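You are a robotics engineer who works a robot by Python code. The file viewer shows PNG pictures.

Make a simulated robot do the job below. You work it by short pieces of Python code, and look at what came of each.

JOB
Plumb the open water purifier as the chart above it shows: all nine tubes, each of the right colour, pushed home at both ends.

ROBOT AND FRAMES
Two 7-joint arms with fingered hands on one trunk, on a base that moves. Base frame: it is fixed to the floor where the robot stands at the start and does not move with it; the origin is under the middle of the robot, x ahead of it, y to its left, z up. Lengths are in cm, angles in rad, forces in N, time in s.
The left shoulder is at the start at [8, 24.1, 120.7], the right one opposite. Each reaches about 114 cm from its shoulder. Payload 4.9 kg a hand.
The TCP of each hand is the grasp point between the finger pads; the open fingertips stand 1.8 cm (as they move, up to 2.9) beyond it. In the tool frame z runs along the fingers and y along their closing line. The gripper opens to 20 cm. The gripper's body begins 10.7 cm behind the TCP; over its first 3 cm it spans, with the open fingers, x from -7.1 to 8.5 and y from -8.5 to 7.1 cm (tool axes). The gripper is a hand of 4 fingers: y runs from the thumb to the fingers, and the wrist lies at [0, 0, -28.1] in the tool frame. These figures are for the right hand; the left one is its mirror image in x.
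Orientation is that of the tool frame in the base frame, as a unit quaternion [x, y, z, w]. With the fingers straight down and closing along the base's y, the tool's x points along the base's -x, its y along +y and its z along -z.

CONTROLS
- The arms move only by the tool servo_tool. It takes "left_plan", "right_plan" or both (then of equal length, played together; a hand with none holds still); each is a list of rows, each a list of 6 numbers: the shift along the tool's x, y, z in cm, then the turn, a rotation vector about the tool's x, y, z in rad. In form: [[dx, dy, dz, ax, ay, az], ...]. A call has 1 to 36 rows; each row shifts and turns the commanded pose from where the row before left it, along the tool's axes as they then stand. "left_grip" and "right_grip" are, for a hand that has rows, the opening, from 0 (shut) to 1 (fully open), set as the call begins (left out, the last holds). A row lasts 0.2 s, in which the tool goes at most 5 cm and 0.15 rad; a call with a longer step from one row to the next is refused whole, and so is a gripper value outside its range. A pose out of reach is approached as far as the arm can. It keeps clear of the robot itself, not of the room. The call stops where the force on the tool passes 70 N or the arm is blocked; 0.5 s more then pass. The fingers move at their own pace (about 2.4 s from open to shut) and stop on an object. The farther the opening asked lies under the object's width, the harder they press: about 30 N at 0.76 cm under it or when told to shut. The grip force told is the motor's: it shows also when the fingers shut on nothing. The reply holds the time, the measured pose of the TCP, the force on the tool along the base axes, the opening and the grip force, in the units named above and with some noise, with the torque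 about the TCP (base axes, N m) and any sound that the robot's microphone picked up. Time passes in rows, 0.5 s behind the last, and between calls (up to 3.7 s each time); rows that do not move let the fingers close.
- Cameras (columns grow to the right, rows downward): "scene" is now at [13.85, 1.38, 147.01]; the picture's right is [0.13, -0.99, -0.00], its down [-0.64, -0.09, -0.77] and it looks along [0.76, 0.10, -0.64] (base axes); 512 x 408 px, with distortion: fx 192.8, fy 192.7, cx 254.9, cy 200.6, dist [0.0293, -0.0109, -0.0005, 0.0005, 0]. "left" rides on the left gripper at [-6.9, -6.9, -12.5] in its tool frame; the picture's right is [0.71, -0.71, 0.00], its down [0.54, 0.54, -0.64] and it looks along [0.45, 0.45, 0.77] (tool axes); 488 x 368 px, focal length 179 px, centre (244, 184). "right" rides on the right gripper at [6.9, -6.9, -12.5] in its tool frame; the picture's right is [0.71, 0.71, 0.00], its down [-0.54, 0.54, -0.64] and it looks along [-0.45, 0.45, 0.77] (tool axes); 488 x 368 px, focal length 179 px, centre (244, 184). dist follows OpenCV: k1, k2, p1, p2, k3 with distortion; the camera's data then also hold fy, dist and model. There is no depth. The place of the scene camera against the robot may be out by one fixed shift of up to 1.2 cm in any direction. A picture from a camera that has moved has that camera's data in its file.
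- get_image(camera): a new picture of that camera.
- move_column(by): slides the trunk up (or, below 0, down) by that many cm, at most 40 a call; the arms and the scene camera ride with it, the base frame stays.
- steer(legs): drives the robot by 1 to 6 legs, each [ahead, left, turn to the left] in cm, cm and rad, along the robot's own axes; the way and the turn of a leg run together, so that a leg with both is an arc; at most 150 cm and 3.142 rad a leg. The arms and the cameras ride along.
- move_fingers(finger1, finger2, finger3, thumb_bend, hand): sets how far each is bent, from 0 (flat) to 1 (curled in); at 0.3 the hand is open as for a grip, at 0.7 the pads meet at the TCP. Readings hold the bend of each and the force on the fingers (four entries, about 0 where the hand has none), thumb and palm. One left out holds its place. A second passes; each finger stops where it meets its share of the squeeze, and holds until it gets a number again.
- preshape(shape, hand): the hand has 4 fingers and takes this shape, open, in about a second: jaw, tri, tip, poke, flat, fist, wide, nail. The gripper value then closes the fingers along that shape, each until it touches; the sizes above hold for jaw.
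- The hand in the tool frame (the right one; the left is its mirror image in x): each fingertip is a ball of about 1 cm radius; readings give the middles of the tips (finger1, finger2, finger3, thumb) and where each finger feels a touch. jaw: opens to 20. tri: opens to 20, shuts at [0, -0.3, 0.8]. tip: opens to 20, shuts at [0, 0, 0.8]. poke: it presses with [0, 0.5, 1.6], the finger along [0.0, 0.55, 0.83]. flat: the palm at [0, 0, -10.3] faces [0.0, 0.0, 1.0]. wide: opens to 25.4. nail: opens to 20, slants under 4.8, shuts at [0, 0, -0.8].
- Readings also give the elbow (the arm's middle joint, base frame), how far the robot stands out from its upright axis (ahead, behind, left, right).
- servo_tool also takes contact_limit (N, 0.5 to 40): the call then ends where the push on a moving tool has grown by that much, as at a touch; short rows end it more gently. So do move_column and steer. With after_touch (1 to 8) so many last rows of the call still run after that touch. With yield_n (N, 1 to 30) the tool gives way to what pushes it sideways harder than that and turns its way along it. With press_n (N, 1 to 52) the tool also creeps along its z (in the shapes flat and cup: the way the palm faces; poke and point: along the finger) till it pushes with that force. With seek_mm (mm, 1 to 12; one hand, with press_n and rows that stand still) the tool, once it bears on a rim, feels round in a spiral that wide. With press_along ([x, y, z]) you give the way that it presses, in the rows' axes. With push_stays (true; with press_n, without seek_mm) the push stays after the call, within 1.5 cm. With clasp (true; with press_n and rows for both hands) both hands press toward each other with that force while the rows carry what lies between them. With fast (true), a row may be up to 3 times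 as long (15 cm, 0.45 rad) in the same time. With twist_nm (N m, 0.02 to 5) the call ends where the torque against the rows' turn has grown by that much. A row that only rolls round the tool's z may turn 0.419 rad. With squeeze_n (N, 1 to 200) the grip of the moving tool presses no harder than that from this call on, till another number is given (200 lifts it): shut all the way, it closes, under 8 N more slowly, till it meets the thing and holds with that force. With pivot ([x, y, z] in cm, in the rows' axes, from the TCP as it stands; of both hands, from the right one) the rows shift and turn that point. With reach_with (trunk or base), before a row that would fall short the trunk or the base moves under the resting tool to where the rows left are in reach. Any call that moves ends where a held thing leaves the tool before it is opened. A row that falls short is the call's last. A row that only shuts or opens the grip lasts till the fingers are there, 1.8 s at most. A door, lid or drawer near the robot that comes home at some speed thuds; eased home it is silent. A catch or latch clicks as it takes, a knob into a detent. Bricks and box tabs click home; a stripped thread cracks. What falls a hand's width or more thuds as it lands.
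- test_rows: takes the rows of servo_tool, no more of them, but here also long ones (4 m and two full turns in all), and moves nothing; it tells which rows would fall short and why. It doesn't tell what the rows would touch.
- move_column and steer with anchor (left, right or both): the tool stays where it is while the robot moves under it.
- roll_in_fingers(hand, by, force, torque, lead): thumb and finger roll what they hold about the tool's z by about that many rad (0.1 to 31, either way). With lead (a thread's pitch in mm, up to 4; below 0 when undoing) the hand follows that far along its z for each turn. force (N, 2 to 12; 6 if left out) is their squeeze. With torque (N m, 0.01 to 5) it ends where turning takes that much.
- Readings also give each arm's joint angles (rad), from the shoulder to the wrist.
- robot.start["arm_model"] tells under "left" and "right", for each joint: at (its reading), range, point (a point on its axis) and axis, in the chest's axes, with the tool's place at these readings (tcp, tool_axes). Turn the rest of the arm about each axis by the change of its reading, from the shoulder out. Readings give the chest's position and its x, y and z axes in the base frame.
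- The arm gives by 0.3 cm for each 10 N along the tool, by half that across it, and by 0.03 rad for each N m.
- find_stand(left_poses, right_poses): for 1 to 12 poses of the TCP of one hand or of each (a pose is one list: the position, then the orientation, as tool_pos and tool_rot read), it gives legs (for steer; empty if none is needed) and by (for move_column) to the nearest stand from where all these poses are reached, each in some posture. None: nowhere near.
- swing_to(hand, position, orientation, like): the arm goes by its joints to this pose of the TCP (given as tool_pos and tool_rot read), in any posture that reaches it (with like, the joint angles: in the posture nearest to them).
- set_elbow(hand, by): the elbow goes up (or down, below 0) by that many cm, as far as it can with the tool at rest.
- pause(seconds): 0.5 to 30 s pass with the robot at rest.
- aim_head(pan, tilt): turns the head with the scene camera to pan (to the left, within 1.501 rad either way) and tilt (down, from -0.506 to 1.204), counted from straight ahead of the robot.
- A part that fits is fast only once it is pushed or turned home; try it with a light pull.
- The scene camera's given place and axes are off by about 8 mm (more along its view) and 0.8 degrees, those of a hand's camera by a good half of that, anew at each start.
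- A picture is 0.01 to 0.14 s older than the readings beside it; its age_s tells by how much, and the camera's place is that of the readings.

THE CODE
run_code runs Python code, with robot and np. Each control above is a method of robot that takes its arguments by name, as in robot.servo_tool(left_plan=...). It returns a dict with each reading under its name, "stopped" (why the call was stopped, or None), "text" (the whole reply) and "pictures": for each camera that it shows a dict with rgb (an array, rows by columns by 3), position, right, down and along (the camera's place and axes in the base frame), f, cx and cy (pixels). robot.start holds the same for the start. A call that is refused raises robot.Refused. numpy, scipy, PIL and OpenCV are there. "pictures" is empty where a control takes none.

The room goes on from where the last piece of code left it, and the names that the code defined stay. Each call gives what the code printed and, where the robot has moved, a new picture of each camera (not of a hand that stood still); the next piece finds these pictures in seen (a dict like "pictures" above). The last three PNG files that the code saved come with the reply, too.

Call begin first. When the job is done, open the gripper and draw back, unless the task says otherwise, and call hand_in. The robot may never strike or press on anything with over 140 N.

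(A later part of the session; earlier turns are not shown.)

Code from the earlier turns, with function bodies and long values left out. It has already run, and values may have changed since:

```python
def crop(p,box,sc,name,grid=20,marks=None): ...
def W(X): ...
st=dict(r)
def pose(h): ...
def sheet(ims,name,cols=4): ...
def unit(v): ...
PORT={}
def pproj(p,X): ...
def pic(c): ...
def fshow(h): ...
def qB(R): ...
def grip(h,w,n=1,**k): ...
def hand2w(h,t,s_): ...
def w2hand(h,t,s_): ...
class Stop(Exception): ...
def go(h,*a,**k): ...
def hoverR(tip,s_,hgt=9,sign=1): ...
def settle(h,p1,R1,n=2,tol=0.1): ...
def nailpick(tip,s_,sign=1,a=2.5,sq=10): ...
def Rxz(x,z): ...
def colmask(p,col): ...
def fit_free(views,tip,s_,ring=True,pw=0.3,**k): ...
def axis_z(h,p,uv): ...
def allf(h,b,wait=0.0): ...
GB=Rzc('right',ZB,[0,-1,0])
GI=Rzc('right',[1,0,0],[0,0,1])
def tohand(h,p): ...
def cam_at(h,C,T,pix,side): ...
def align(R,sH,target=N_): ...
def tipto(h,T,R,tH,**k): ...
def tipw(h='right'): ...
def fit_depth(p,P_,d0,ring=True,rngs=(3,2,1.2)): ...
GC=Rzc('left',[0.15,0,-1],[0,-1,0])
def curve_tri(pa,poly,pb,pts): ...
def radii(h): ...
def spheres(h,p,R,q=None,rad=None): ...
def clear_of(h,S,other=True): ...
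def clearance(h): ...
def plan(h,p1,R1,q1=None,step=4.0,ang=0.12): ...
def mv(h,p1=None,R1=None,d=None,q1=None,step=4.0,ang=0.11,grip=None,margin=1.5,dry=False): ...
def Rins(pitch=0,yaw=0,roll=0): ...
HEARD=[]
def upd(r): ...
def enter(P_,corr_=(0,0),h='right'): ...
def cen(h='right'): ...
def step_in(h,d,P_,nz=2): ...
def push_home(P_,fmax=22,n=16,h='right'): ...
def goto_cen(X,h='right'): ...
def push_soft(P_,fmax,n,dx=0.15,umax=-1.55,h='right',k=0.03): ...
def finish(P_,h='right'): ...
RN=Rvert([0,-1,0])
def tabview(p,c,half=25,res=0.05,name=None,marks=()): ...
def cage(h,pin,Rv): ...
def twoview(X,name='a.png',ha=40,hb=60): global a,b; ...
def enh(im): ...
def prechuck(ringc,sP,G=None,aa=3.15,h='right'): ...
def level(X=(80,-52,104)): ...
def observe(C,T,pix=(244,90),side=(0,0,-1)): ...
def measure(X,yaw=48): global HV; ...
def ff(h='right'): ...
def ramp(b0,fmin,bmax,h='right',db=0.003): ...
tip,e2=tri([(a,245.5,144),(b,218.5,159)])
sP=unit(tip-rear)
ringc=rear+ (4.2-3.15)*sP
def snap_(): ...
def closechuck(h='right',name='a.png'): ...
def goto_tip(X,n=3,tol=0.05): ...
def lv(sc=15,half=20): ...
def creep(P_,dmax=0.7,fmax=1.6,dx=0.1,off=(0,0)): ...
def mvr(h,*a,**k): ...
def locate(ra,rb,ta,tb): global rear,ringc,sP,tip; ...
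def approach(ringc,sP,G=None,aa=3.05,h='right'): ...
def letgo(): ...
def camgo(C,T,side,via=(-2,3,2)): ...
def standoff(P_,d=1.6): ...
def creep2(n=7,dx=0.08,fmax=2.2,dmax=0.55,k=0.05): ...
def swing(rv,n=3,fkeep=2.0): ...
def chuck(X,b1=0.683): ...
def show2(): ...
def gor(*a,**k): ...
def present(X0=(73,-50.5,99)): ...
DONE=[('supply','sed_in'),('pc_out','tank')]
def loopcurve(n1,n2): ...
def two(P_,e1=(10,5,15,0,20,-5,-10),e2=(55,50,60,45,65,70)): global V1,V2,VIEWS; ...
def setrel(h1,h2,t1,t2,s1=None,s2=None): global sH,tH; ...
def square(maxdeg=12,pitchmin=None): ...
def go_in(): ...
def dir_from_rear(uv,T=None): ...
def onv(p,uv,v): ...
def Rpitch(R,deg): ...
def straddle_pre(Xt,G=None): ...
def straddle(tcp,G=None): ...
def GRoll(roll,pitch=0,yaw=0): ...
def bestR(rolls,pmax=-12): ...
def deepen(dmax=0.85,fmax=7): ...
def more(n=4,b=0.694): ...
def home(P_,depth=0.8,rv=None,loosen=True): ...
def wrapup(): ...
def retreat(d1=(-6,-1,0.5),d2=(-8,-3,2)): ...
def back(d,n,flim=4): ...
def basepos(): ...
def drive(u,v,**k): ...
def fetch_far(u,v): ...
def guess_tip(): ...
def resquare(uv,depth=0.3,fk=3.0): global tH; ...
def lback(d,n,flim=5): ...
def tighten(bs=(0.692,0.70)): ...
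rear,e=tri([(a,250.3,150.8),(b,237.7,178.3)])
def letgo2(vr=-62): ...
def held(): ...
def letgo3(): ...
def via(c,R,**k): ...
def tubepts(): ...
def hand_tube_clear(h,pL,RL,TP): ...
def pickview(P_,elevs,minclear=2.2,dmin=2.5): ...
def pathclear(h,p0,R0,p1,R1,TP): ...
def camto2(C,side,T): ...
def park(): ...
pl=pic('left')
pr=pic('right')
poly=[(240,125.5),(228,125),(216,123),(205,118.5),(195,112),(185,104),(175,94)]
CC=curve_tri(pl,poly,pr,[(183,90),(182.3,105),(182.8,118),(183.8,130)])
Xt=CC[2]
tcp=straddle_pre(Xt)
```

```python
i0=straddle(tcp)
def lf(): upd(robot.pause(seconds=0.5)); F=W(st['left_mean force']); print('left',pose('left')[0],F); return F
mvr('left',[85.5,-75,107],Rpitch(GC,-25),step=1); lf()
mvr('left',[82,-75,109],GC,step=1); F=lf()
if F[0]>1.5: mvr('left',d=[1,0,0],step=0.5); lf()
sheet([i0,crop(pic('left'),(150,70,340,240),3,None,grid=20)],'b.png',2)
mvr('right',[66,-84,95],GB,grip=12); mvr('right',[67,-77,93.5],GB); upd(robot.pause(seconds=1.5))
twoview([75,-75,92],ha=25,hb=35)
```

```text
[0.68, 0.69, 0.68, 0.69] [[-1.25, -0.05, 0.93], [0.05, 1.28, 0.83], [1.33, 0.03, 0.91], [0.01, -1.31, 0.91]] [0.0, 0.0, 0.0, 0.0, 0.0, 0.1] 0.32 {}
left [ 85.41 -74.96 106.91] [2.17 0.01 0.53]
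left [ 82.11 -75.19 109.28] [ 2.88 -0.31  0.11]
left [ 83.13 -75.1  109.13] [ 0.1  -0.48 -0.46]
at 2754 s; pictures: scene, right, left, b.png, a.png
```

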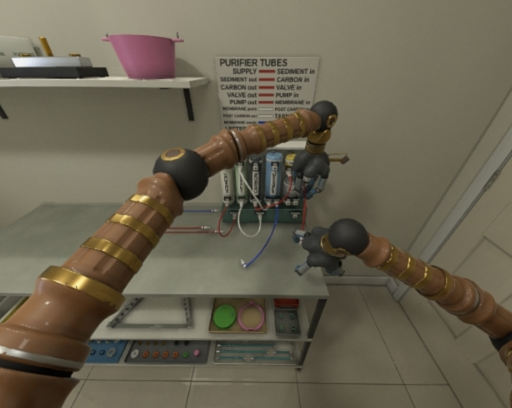

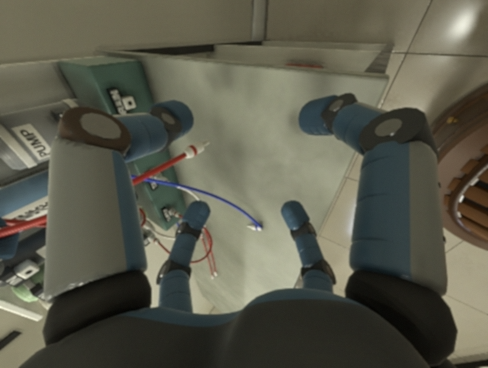

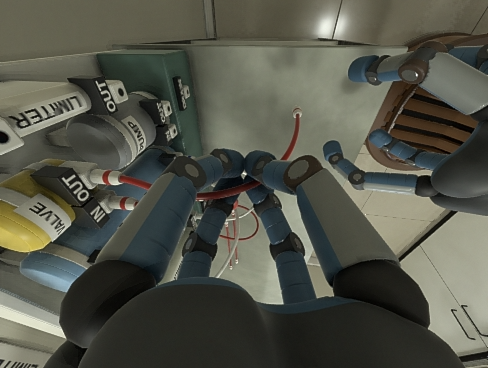

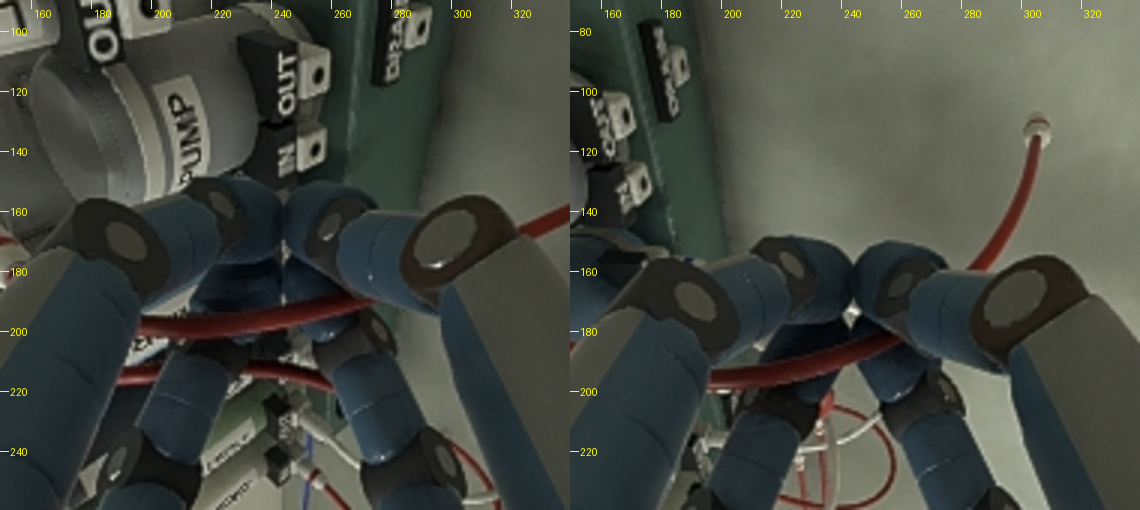

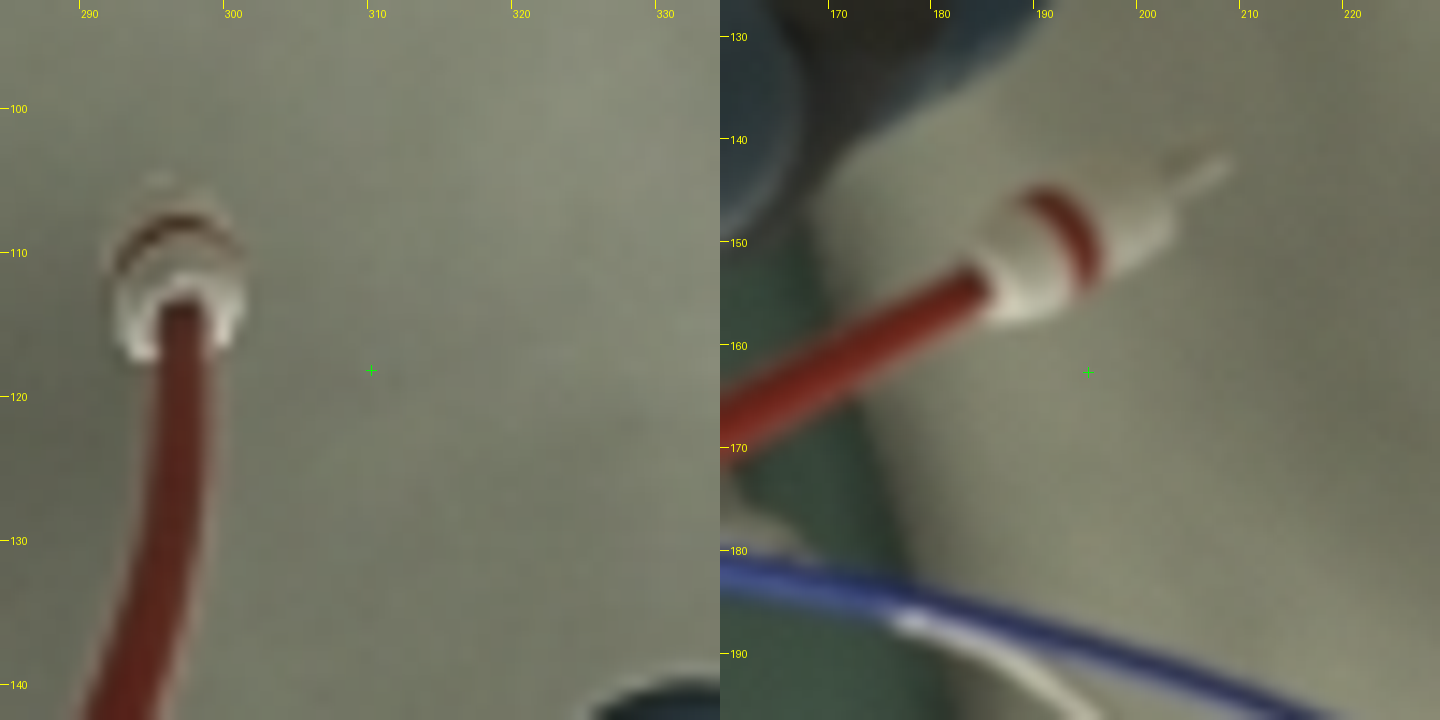

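```python
locate((297.2,114.4),(184.3,153.9),(296.0,106.7),(207.8,141.3))
tg=ringc-GB@np.array([0,0,0.85]); cl=clear_of('right',spheres('right',tg,GB)); print(cl)
if abs(np.linalg.norm(rear-tip)-4.2)<0.5 and min(cl.values())>1: approach(ringc,sP,aa=3.42)
```

```text
[ 77.09 -75.38  91.7 ] [array([0. , 0.1]), array([-0. , -0.1])] [ 76.98 -75.31  87.5 ] [array([0., 0.]), array([-0., -0.])] 4.192605846683045
[-0.03  0.02 -1.  ] [ 77.06 -75.36  90.65]
{'table': np.float64(6.866221737739298), 'shelf': np.float64(48.876149701966256), 'pur': np.float64(15.349855474709774), 'wall': np.float64(32.64985547470977), 'hand': np.float64(7.458252001970528)}
[ 77.27 -75.4   90.9 ]
at 2760 s; pictures: scene, right, b.png, a.png
```

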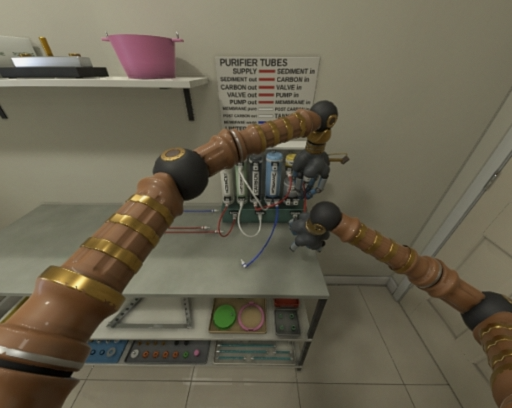

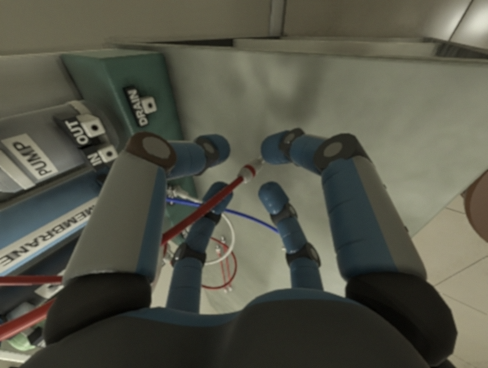

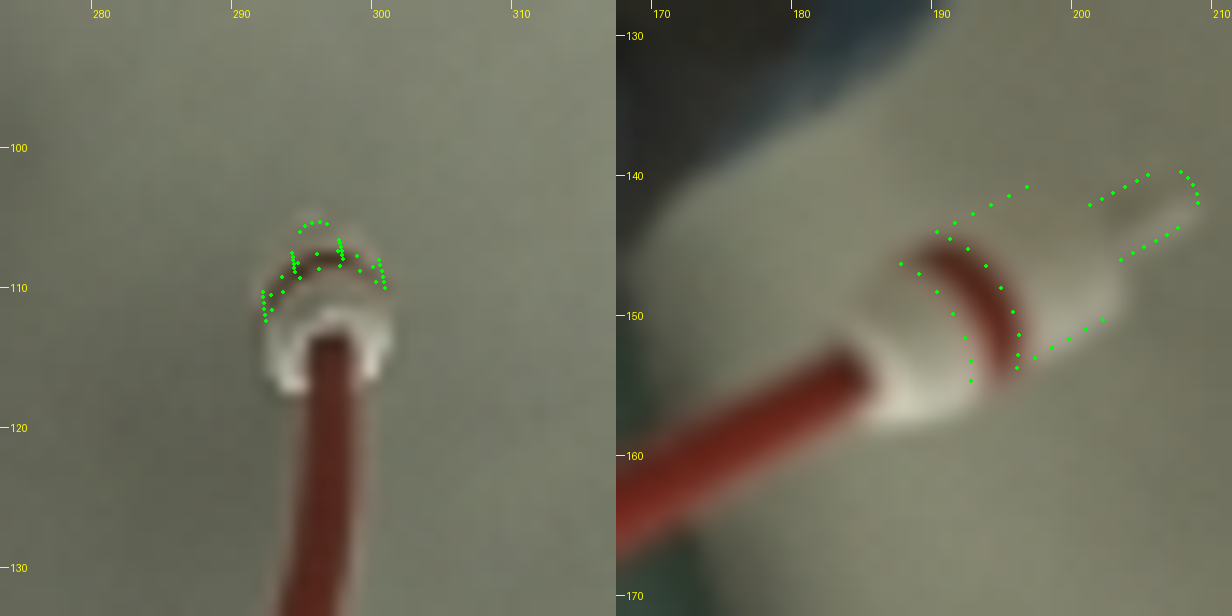

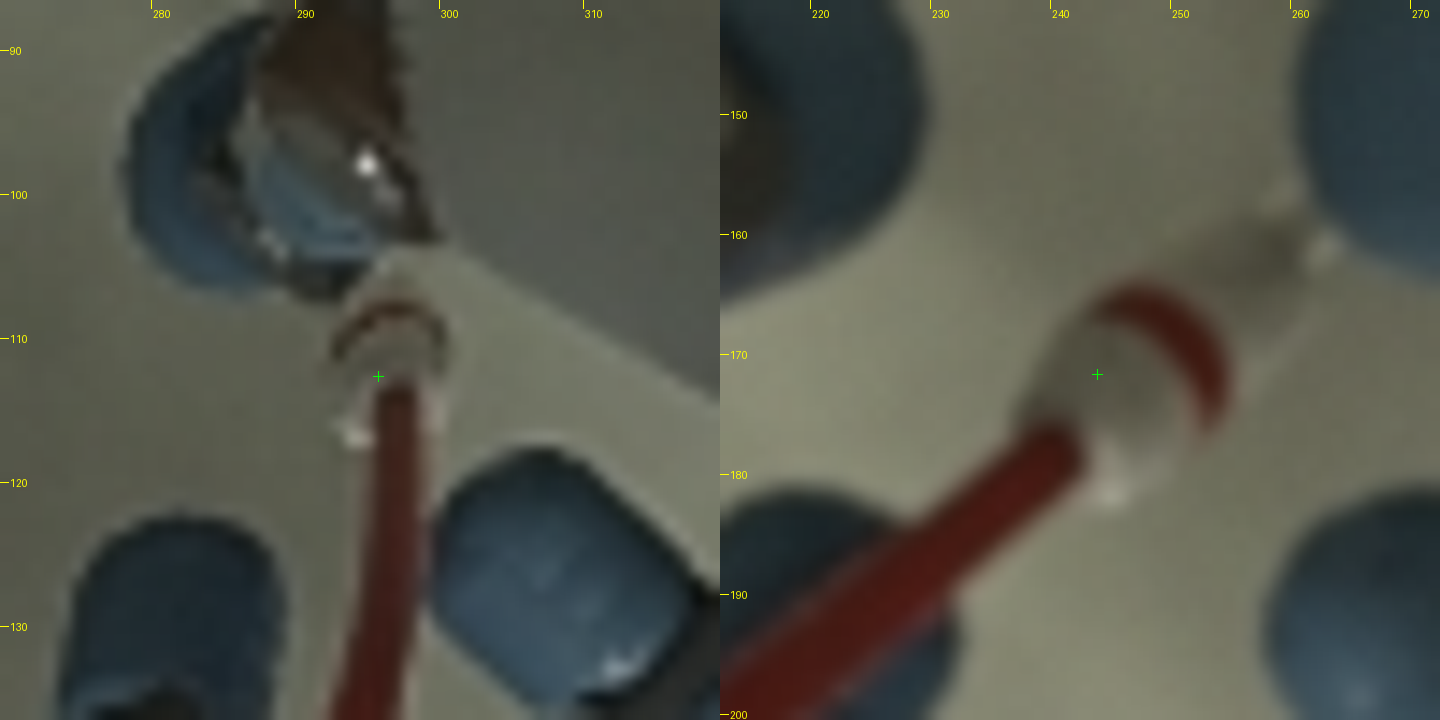

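```python
chuck(cen()+np.array([-0.2,0,0.1]),b1=0.685)
def unhook():
    held(); mvr('left',d=[0.5,0,-1],step=0.7); grip('left',5.2,4); mvr('left',d=[0,0,7],step=1.5); fshow('right')
    p,R=pose('left'); mvr('left',[78,max(p[1]+14,-56),122],RN,step=2); grip('left',1.0,4); fshow('right')
if ff().min()>1.2: unhook()
```

```text
[2.4 2.4 3.  2.7] [1.49 1.5  1.53 1.52] [[0.68, 0.02, 1.21], [0.11, 0.63, 1.01], [-0.68, -0.09, 0.93], [0.01, -0.79, 0.81]]
[2.4 2.5 2.9 2.8] [1.49 1.5  1.53 1.52] [[0.73, -0.01, 1.22], [0.19, 0.69, 1.03], [-0.67, -0.01, 0.9], [0.01, -0.76, 0.71]]
[0.68, 0.68, 0.68, 0.68] [[1.49, 0.01, 0.92], [0.07, 1.5, 0.84], [-1.53, -0.05, 0.84], [-0.02, -1.38, 0.84]] [2.3, 2.5, 2.8, 0.0, 2.6, 0.0] 0.6 {'right_touch': [[0.68, 0.0, 1.18], [0.05, 0.64, 0.97], [-0.77, 0.05, 0.86], [-0.05, -0.6, 0.79]]}
[0.68, 0.68, 0.68, 0.68] [[1.49, 0.01, 0.92], [0.07, 1.5, 0.84], [-1.53, -0.05, 0.84], [-0.02, -1.38, 0.84]] [2.3, 2.5, 2.7, 0.1, 2.6, 0.1] 0.6 {'right_touch': [[0.71, -0.04, 1.1], [0.1, 0.66, 1.03], [-0.72, 0.01, 0.87], [0.02, -0.61, 0.74]]}
at 2780 s; pictures: scene, right, left, a.png
```

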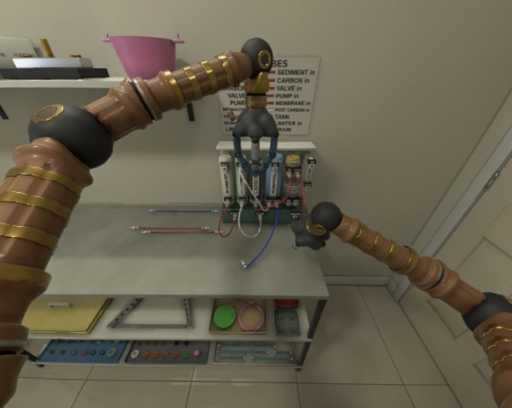

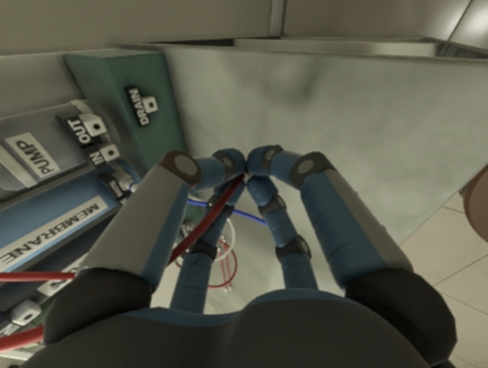

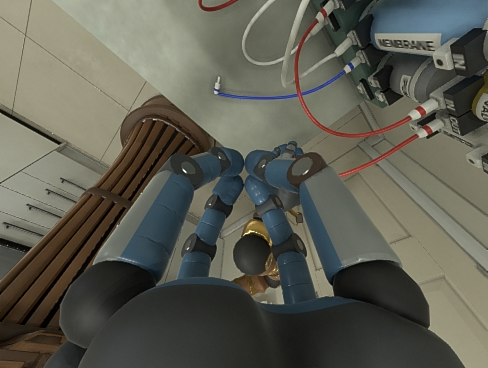

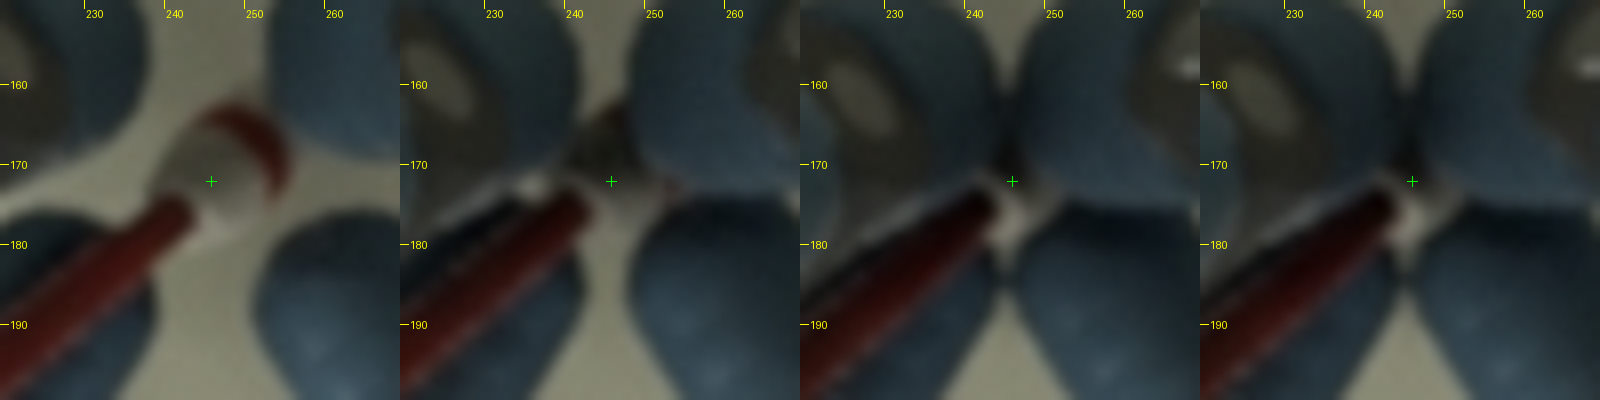

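```python
P_=np.array(PORT['p_in']); tH=np.array([1.1,0.9,4.3]); sH=unit(tH-np.array([0,0,.85])); GA_=bestR([22])[0]
ims=[via((82,-75,95),GRoll(85,35,0))]
ims.append(via((85,-73.5,94),GRoll(55,10,12)))
ims.append(via(P_+[-2.2,0,0]-GA_@(tH-np.array([0,0,.85])),GA_,margin=0.3)); print(tipw()-P_)
sheet(ims,'b.png',3)
EXTRA=[loopcurve('v_out','p_in')]
c1=pickview(P_,(45,50,40,55,35,30)); c2=pickview(P_,(85,90,80,95,75,100))
```

```text
22 -6.6 [0.92 0.36 0.11] [ 1. -0. -0.]
[ 81.89 -74.93  95.01] [-0.12 -0.16  0.2 ] [2.2 2.5 2.8 2.7] [1.49 1.5  1.52 1.38]
[ 84.94 -73.54  93.95] [-0.25 -0.4   0.11] [2.1 2.5 2.6 2.5] [1.49 1.5  1.52 1.38]
[ 91.95 -72.33  93.93] [ 0.31 -0.39 -0.43] [2.2 2.3 2.6 2.4] [1.56 1.5  1.52 1.38]
[-2.1   0.   -0.08]
view (45, 20, 35, 0, np.float64(1.8)) [ 90.34 -63.53 112.55]
view (90, 24, 35, 0, np.float64(1.6)) [ 89.02 -79.2  112.8 ]
at 2787 s; pictures: scene, right, b.png
```

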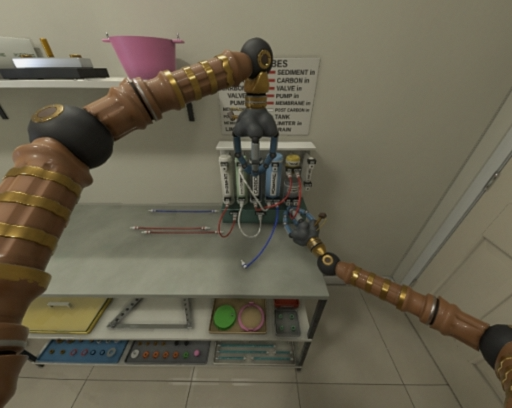

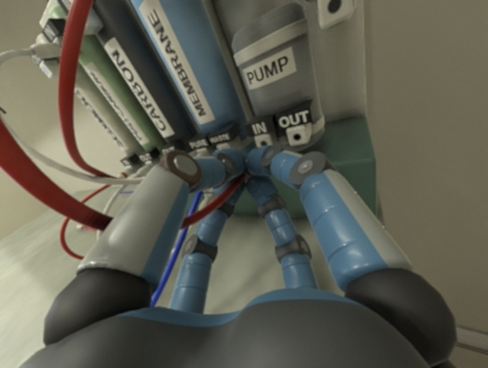

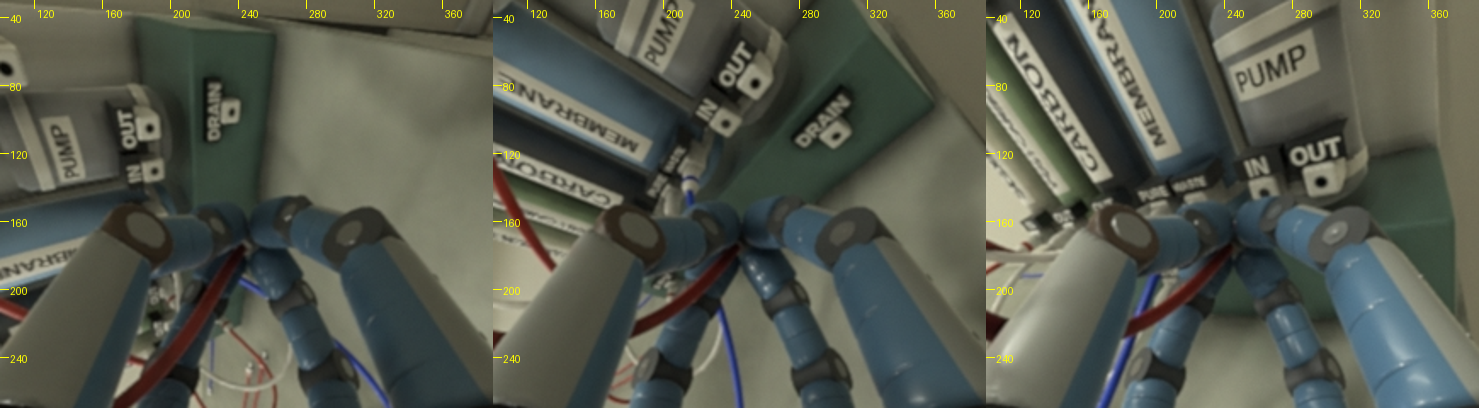

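```python
V1=camto2(*c1,P_+[-1,0,0]); V2=camto2(*c2,P_+[-1,0,0]); VIEWS=(c1,c2); show2()
```

```text
via [ 87.66 -71.32 116.63]
[0.68, 0.68, 0.68, 0.68] [[1.55, 0.19, 0.89], [0.07, 1.5, 0.84], [-1.52, -0.03, 0.86], [-0.02, -1.38, 0.84]] [2.2, 2.3, 2.6, 0.0, 2.5, 0.0] 0.59 {'right_touch': [[0.75, 0.04, 1.13], [0.04, 0.73, 0.96], [-0.66, 0.08, 0.94], [-0.02, -0.65, 0.91]]}
at 2794 s; pictures: scene, left, a.png
```

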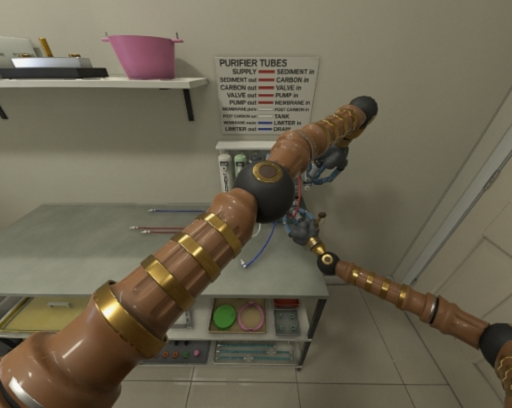

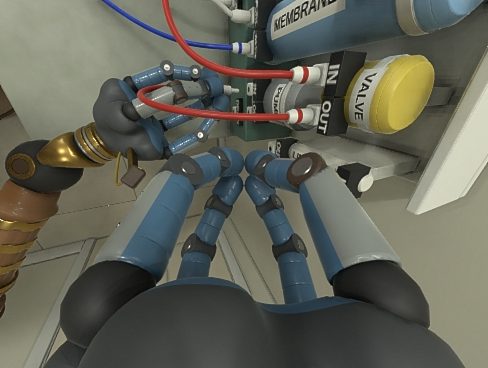

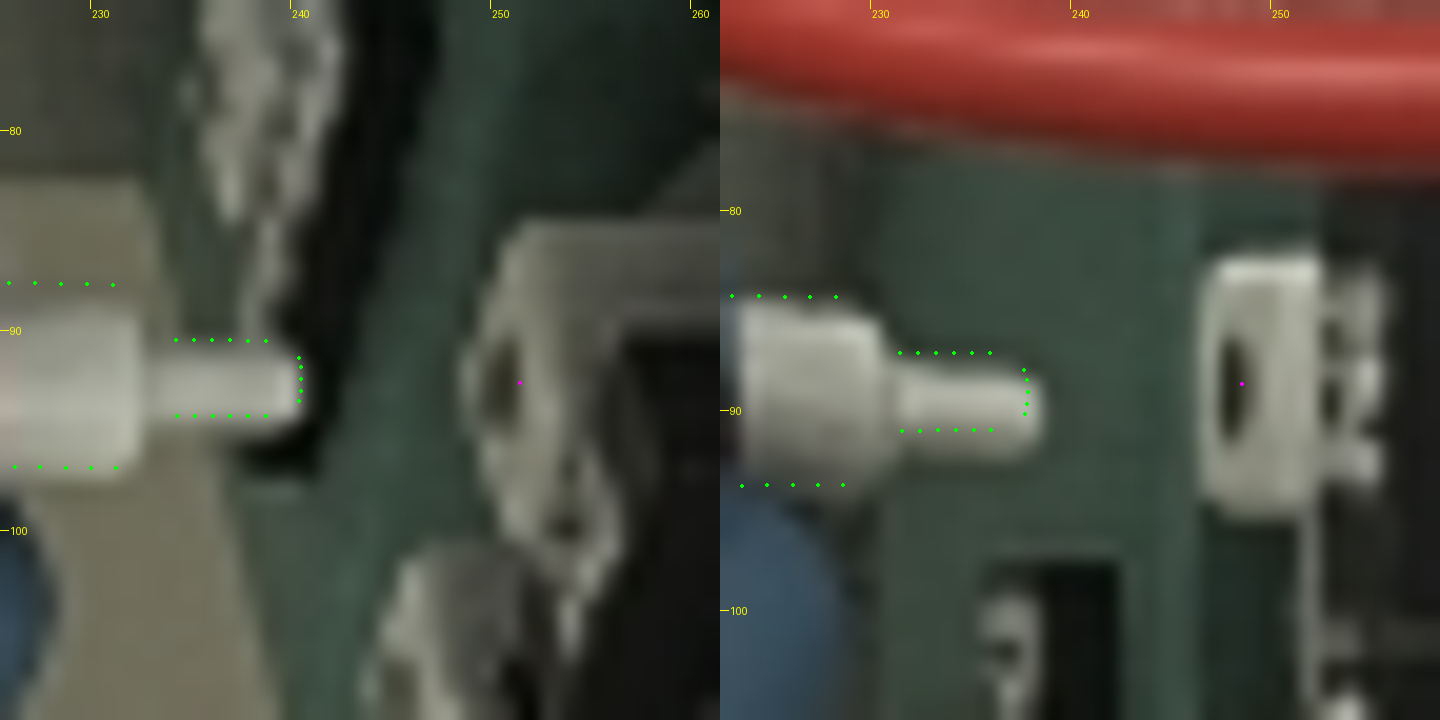

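```python
setrel((250.5,92.7),(248.25,89.1),(240.1,92.75),(238.0,90.25),(232.2,92.85),(230.5,89.75))
square(pitchmin=-0.08); go_in()
```

```text
hole [-0.11 -0.07 -0.03] [array([0.3, 0.1]), array([-0.3,  0. ])] tip-hole [-1.85 -0.17 -0.14] [array([0.3, 0.1]), array([-0.3,  0. ])] model [-2.05 -0.05 -0.08]
dir [ 0.99 -0.06 -0.08] [array([0.4, 0.1]), array([-0.5,  0. ])] by centre [ 1.   -0.03 -0.01]
[1.23 1.05 4.44] [0.31 0.3  0.9 ] [ 1.   -0.05 -0.05]
tip [-0.55  0.24 -0.06]
[-0.41 -0.02 -0.02] [ 0.08  0.14 -0.05] [2.3 2.1 2.6 2.4]
[-0.13 -0.06  0.05] [-0.1  -0.24  0.01] [2.1 2.2 2.6 2.4]
[-0.13 -0.06  0.04] [ 0.01 -0.14 -0.03] [2.3 2.2 2.5 2.4]
[-0.13 -0.02  0.07] [0.04 0.31 0.21] [2.2 2.2 2.7 2.4]
[-0.13 -0.02  0.07] [-0.25 -0.04 -0.09] [2.1 2.3 2.6 2.4]
[ 0.06 -0.07  0.1 ] [ 0.24 -0.21  0.13] [2.3 2.2 2.6 2.3]
[ 0.06 -0.07  0.1 ] [-0.21 -0.04 -0.13] [2.1 2.1 2.7 2.4]
[0.15 0.02 0.1 ] [ 0.28  0.14 -0.26] [2.1 2.2 2.6 2.4]
[ 0.24 -0.08 -0.01] [-0.31  0.27  0.02] [2.1 2.2 2.7 2.5]
[ 0.38 -0.06  0.09] [-0.64  0.07  0.06] [2.  2.2 2.8 2.6]
[ 0.43 -0.12  0.01] [-1.77  0.11  0.03] [2.1 2.1 3.  2.8]
at 2806 s; pictures: scene, right, a.png
```

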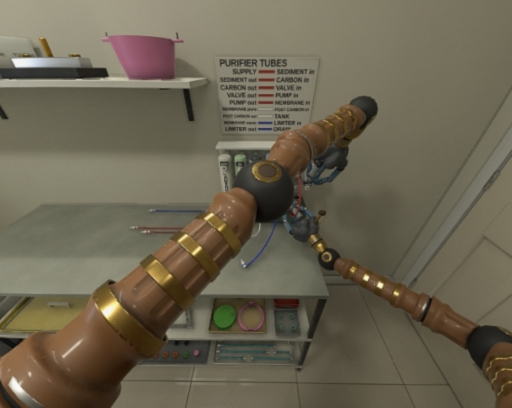

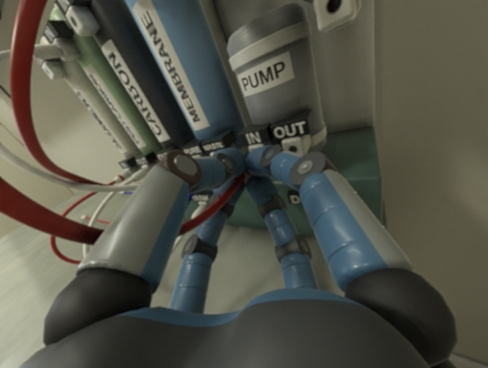

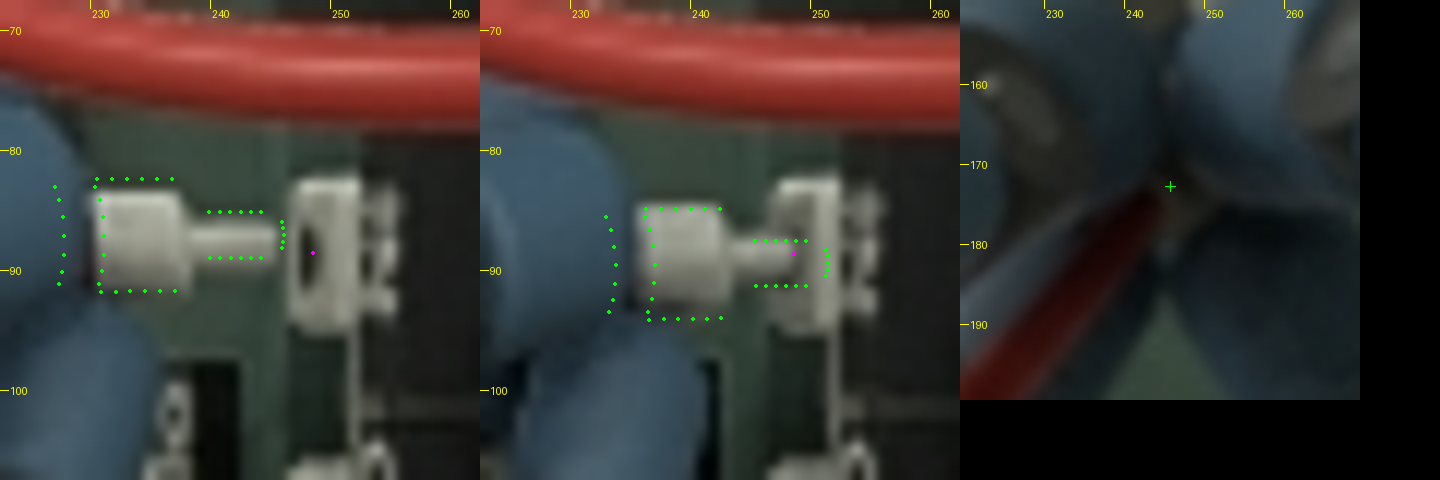

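```python
def stage2():
    d,F=creep2(2,dx=0.09,fmax=3.2,dmax=0.62)
    ims=tighten()
    if np.sort(ff())[1]>1.5:
        d,F=creep2(6,dx=0.12,fmax=8.5,dmax=9,k=0.04); print(HEARD,cen()-P_); ims.append(lv(sc=10))
    sheet(ims,'a.png',4)
def stage3():
    if not HEARD: F=push_soft(P_,20,12,dx=0.15,umax=-2.1)
    print(HEARD); sheet([lv(sc=12),snap_()],'a.png',2)
    if HEARD: print(wrapup())
stage2()
```

```text
[ 0.48 -0.12  0.06] [-2.43 -0.29 -0.26] [2.2 2.2 3.2 2.8]
[ 0.51 -0.13 -0.07] [-3.31 -0.2   0.07] [2.3 2.3 3.5 3.3]
0.692 [2.  4.  2.1 1.7] [1.45 1.47 1.51 1.24] [-1.46  0.08  0.74] [ 0.49 -0.09  0.02]
0.7 [10.3 16.1  9.2  8.3] [1.33 1.71 1.4  0.89] [-5.83 -0.77  2.42] [ 0.49 -0.13  0.05]
[ 0.51 -0.14  0.04] [-8.62 -0.58  1.95] [10.7 16.2 10.   9.1]
[] [-3.42 -0.21 -0.09]
at 2812 s; pictures: scene, right, a.png
```

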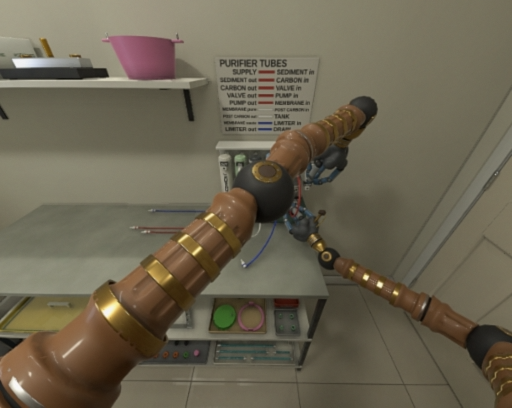

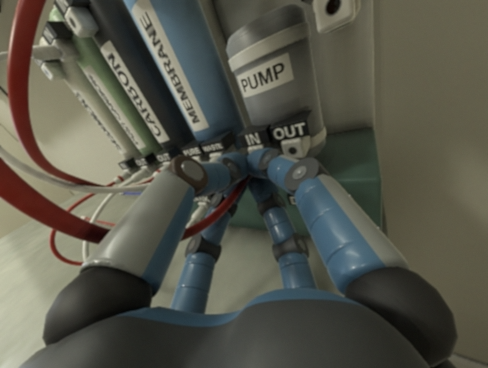

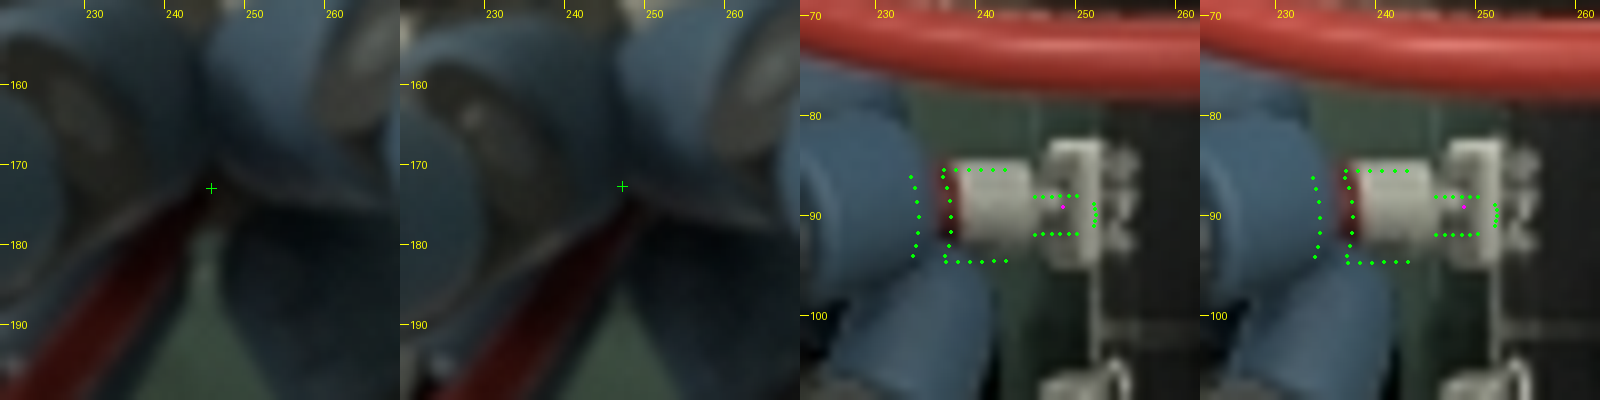

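```python
stage3()
```

```text
[-3.4  -0.19 -0.1 ] [-11.72  -2.25   1.59] [11.5, 16.5, 10.3, 10.2]
[-3.37 -0.12 -0.03] [-14.56  -2.     2.01] [11.9, 16.6, 11.1, 11.1]
[-3.35 -0.12 -0.01] [-17.45  -1.77   0.53] [12.2, 17.3, 11.7, 11.6]
[-2.81 -0.33  0.02] [-12.88  -0.64  -0.82] [10.3, 12.1, 10.9, 8.9]
[-2.99 -0.32  0.08] [-11.67  -0.05   2.14] [10.2, 10.6, 11.1, 10.3]
[-2.94 -0.31  0.11] [-15.55  -0.38   2.06] [10.6, 11.3, 11.6, 10.7]
heard snap
[-2.58 -0.29  0.1 ] [-14.84  -0.64   0.53] [10.4, 11.4, 11.4, 10.2]
['snap']
[-2.62 -0.3   0.13] [-8.21  0.31  1.72] [9.4, 10.9, 10.7, 9.5]
[-2.67 -0.31  0.05] [-1.08  0.29  2.65] [7.7, 9.8, 9.1, 8.9]
[-2.7  -0.3   0.07] [1.63 0.94 2.75] [7.1, 9.8, 8.2, 8.4]
[-2.7  -0.23  0.09] [5.46 0.88 3.01] [5.8, 9.1, 6.8, 7.5]
pull 5.455505120217627 moved -0.12164567669579185
held True
fit (np.float64(25.951990792917652), np.float64(1.4000000000000006))
True
at 2827 s; pictures: scene, right, a.png, b.png
```

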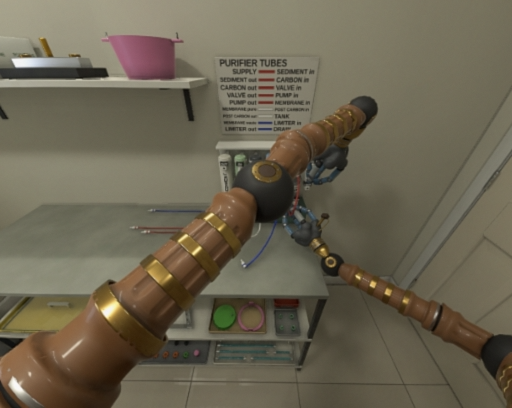

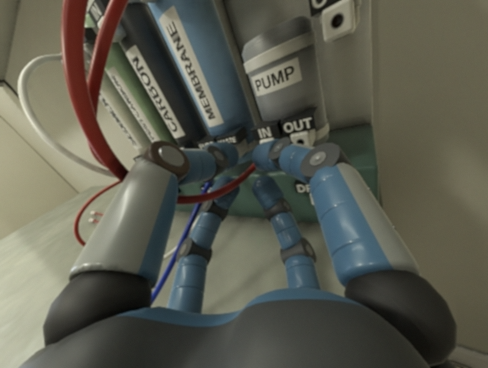

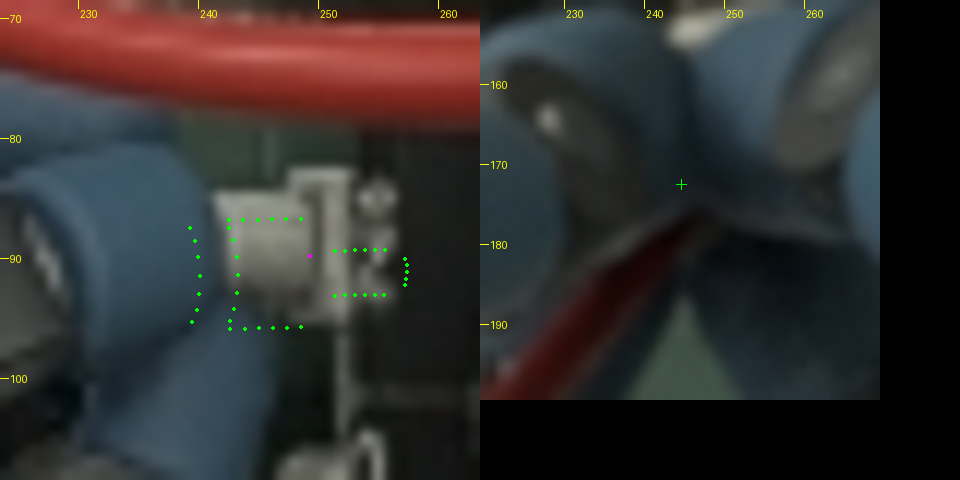

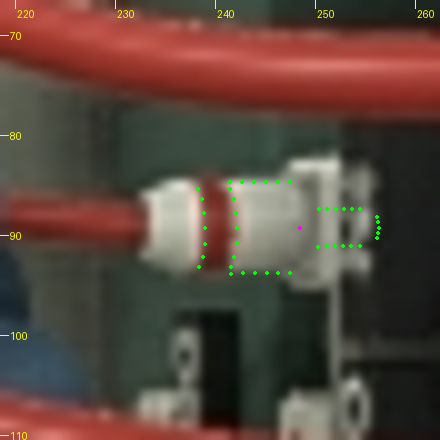

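```python
DONE.append(('v_out','p_in')); EXTRA=[]
lback([-3,2,7],2)
grip('right',4.5,3); back([-5,-2.5,0],5); back([-6,-3,0.5],4)
mvr('left',[78,-56,122],RN,step=3)
mvr('right',[76,-82,99],GRoll(50,25,0)); mvr('right',[72,-84,100],GB); mvr('right',[66,-84,102],GB)
mvr('left',[78,-25,112],RN,step=3); mvr('left',[86,-10,100],RN,step=3)
upd(robot.preshape(shape='nail',hand='left')); grip('left',1.7,3)
tabview(pic('left'),[92,-10],name='a.png',marks=[(91,-9.5)])
for X in ([91,-9.5,86],[91,-9.5,80.3],[94,-2,80.3]):
    try: plan('left',np.array(X,float),RN,None,4.0,0.11); print(X,'ok')
    except Stop as e: print(X,e)
```

```text
[ 87.25 -78.24 116.23] [-0.14  0.29 -0.56]
[ 85.75 -77.24 119.76] [-0.03  0.56  0.51]
[91, -9.5, 86] ok
[91, -9.5, 80.3] ok
[94, -2, 80.3] no IK in this posture
at 2860 s; pictures: scene, right, left, a.png
```

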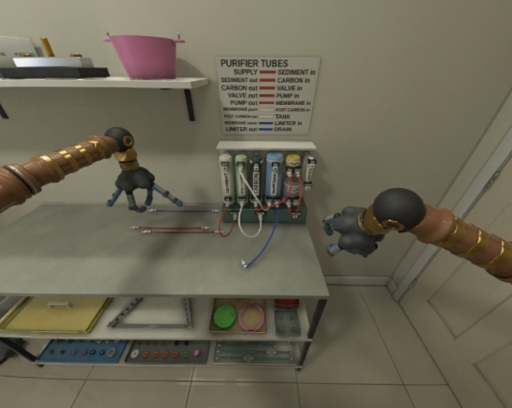

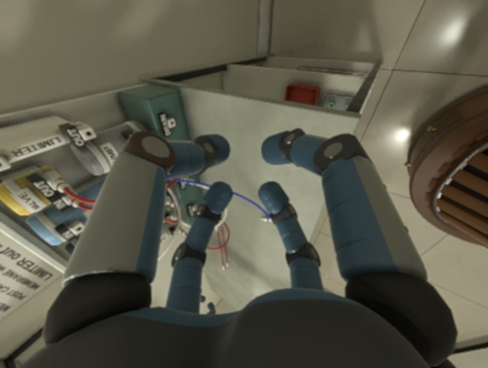

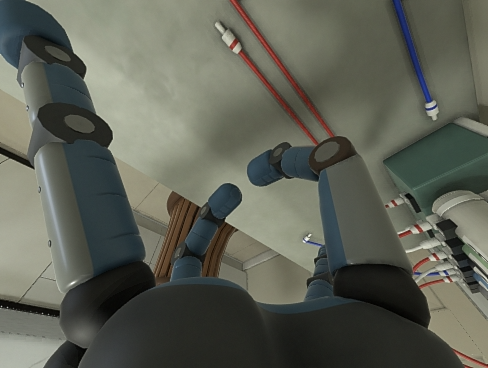

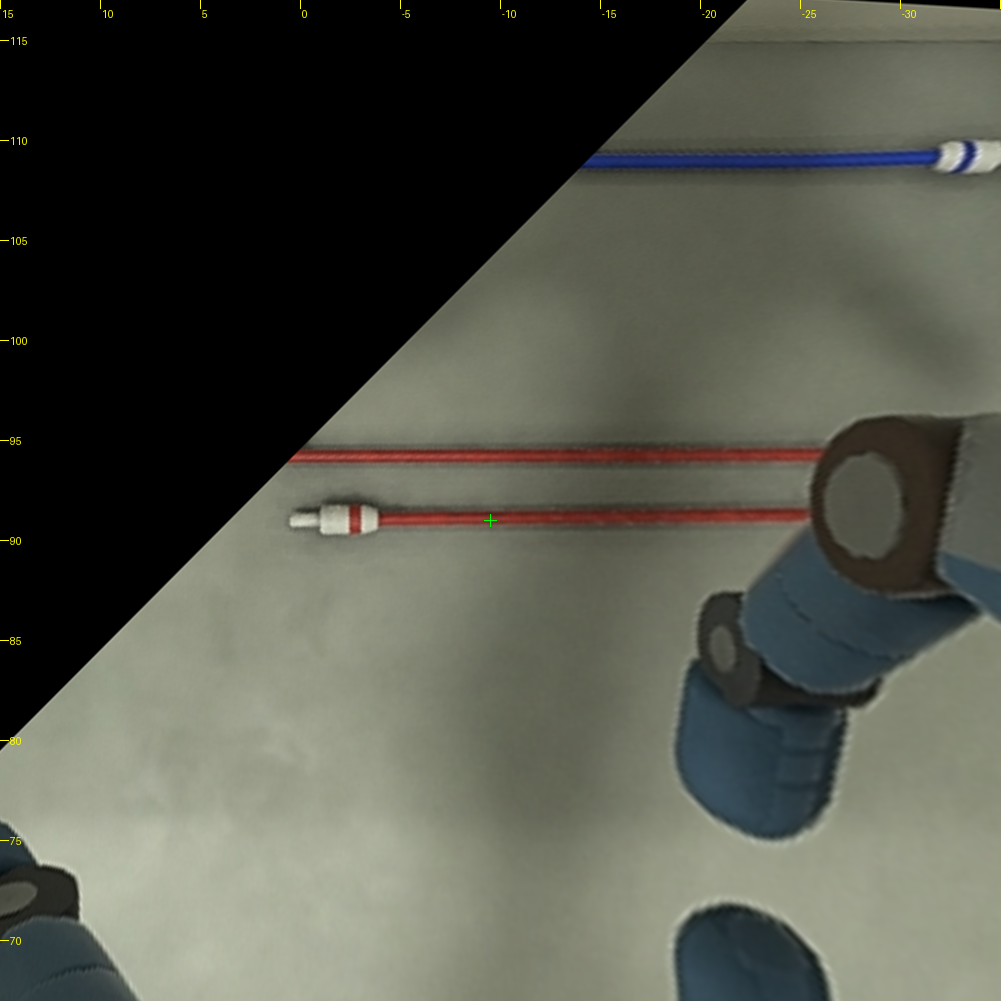

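```python
mv('left',[90.85,-9.5,80.3],RN,dry=True); mv('left',[92.5,-9.5,80.0],RN,dry=True) if True else None
```

```text
[ 0.52  1.73 -2.47  0.83 -0.77  1.09  0.02] {'table': np.float64(-0.1), 'shelf': np.float64(11.3), 'pur': np.float64(14.8), 'wall': np.float64(15.0), 'hand': np.float64(56.8)} None
[ 0.45  1.7  -2.57  0.7  -0.64  1.12 -0.05] {'table': np.float64(-0.4), 'shelf': np.float64(11.2), 'pur': np.float64(14.1), 'wall': np.float64(13.3), 'hand': np.float64(56.9)} None
at 2860 s; pictures: scene
```

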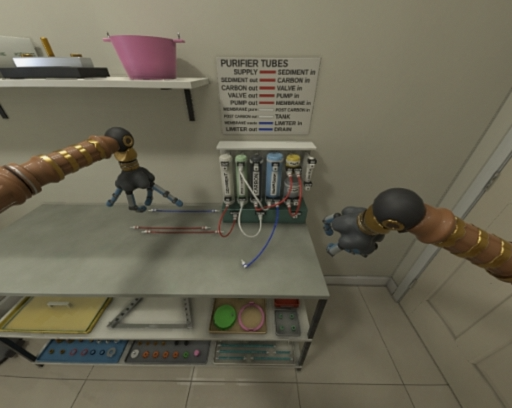

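```python
cage('left',[90.9,-9.5],RN); i0=crop(pic('left'),(120,60,370,260),2,None,grid=40)
mvr('left',[82,-12,96],RN,step=2); i1=crop(pic('left'),(120,60,370,260),2,None,grid=40)
sheet([i0,i1],'b.png',2)
present(); twoview([72.8,-50,97.5],ha=25,hb=35)
```

```text
[90.95 -9.45 80.24]
[0.0, 0.72, 0.0, 0.61] [[-14.54, 0.04, -1.17], [0.0, 1.8, -0.8], [14.55, -0.04, -1.31], [-0.07, -1.85, -0.79]] [0.1, 0.1, 0.0, 0.0, 0.0, 0.0] 1.73 {}
[90.78 -9.54 80.64]
[0.16, 0.74, 0.03, 0.65] [[-13.12, -0.04, -0.12], [-0.04, 0.92, -0.56], [13.87, 0.02, -0.73], [0.04, -0.86, -0.67]] [3.3, 0.0, 0.0, 0.1, 0.0, 0.0] 0.02 {'left_touch': [[-13.12, -0.04, 0.62], None, None, None]}
[0.26, 0.74, 0.26, 0.65] [[-11.58, -0.1, 0.54], [-0.04, 0.92, -0.56], [11.6, -0.02, 0.7], [0.04, -0.86, -0.67]] [0.0, 0.0, 0.1, 0.1, 0.0, 0.0] 0.02 {}
at 2888 s; pictures: scene, right, left, b.png, a.png
```

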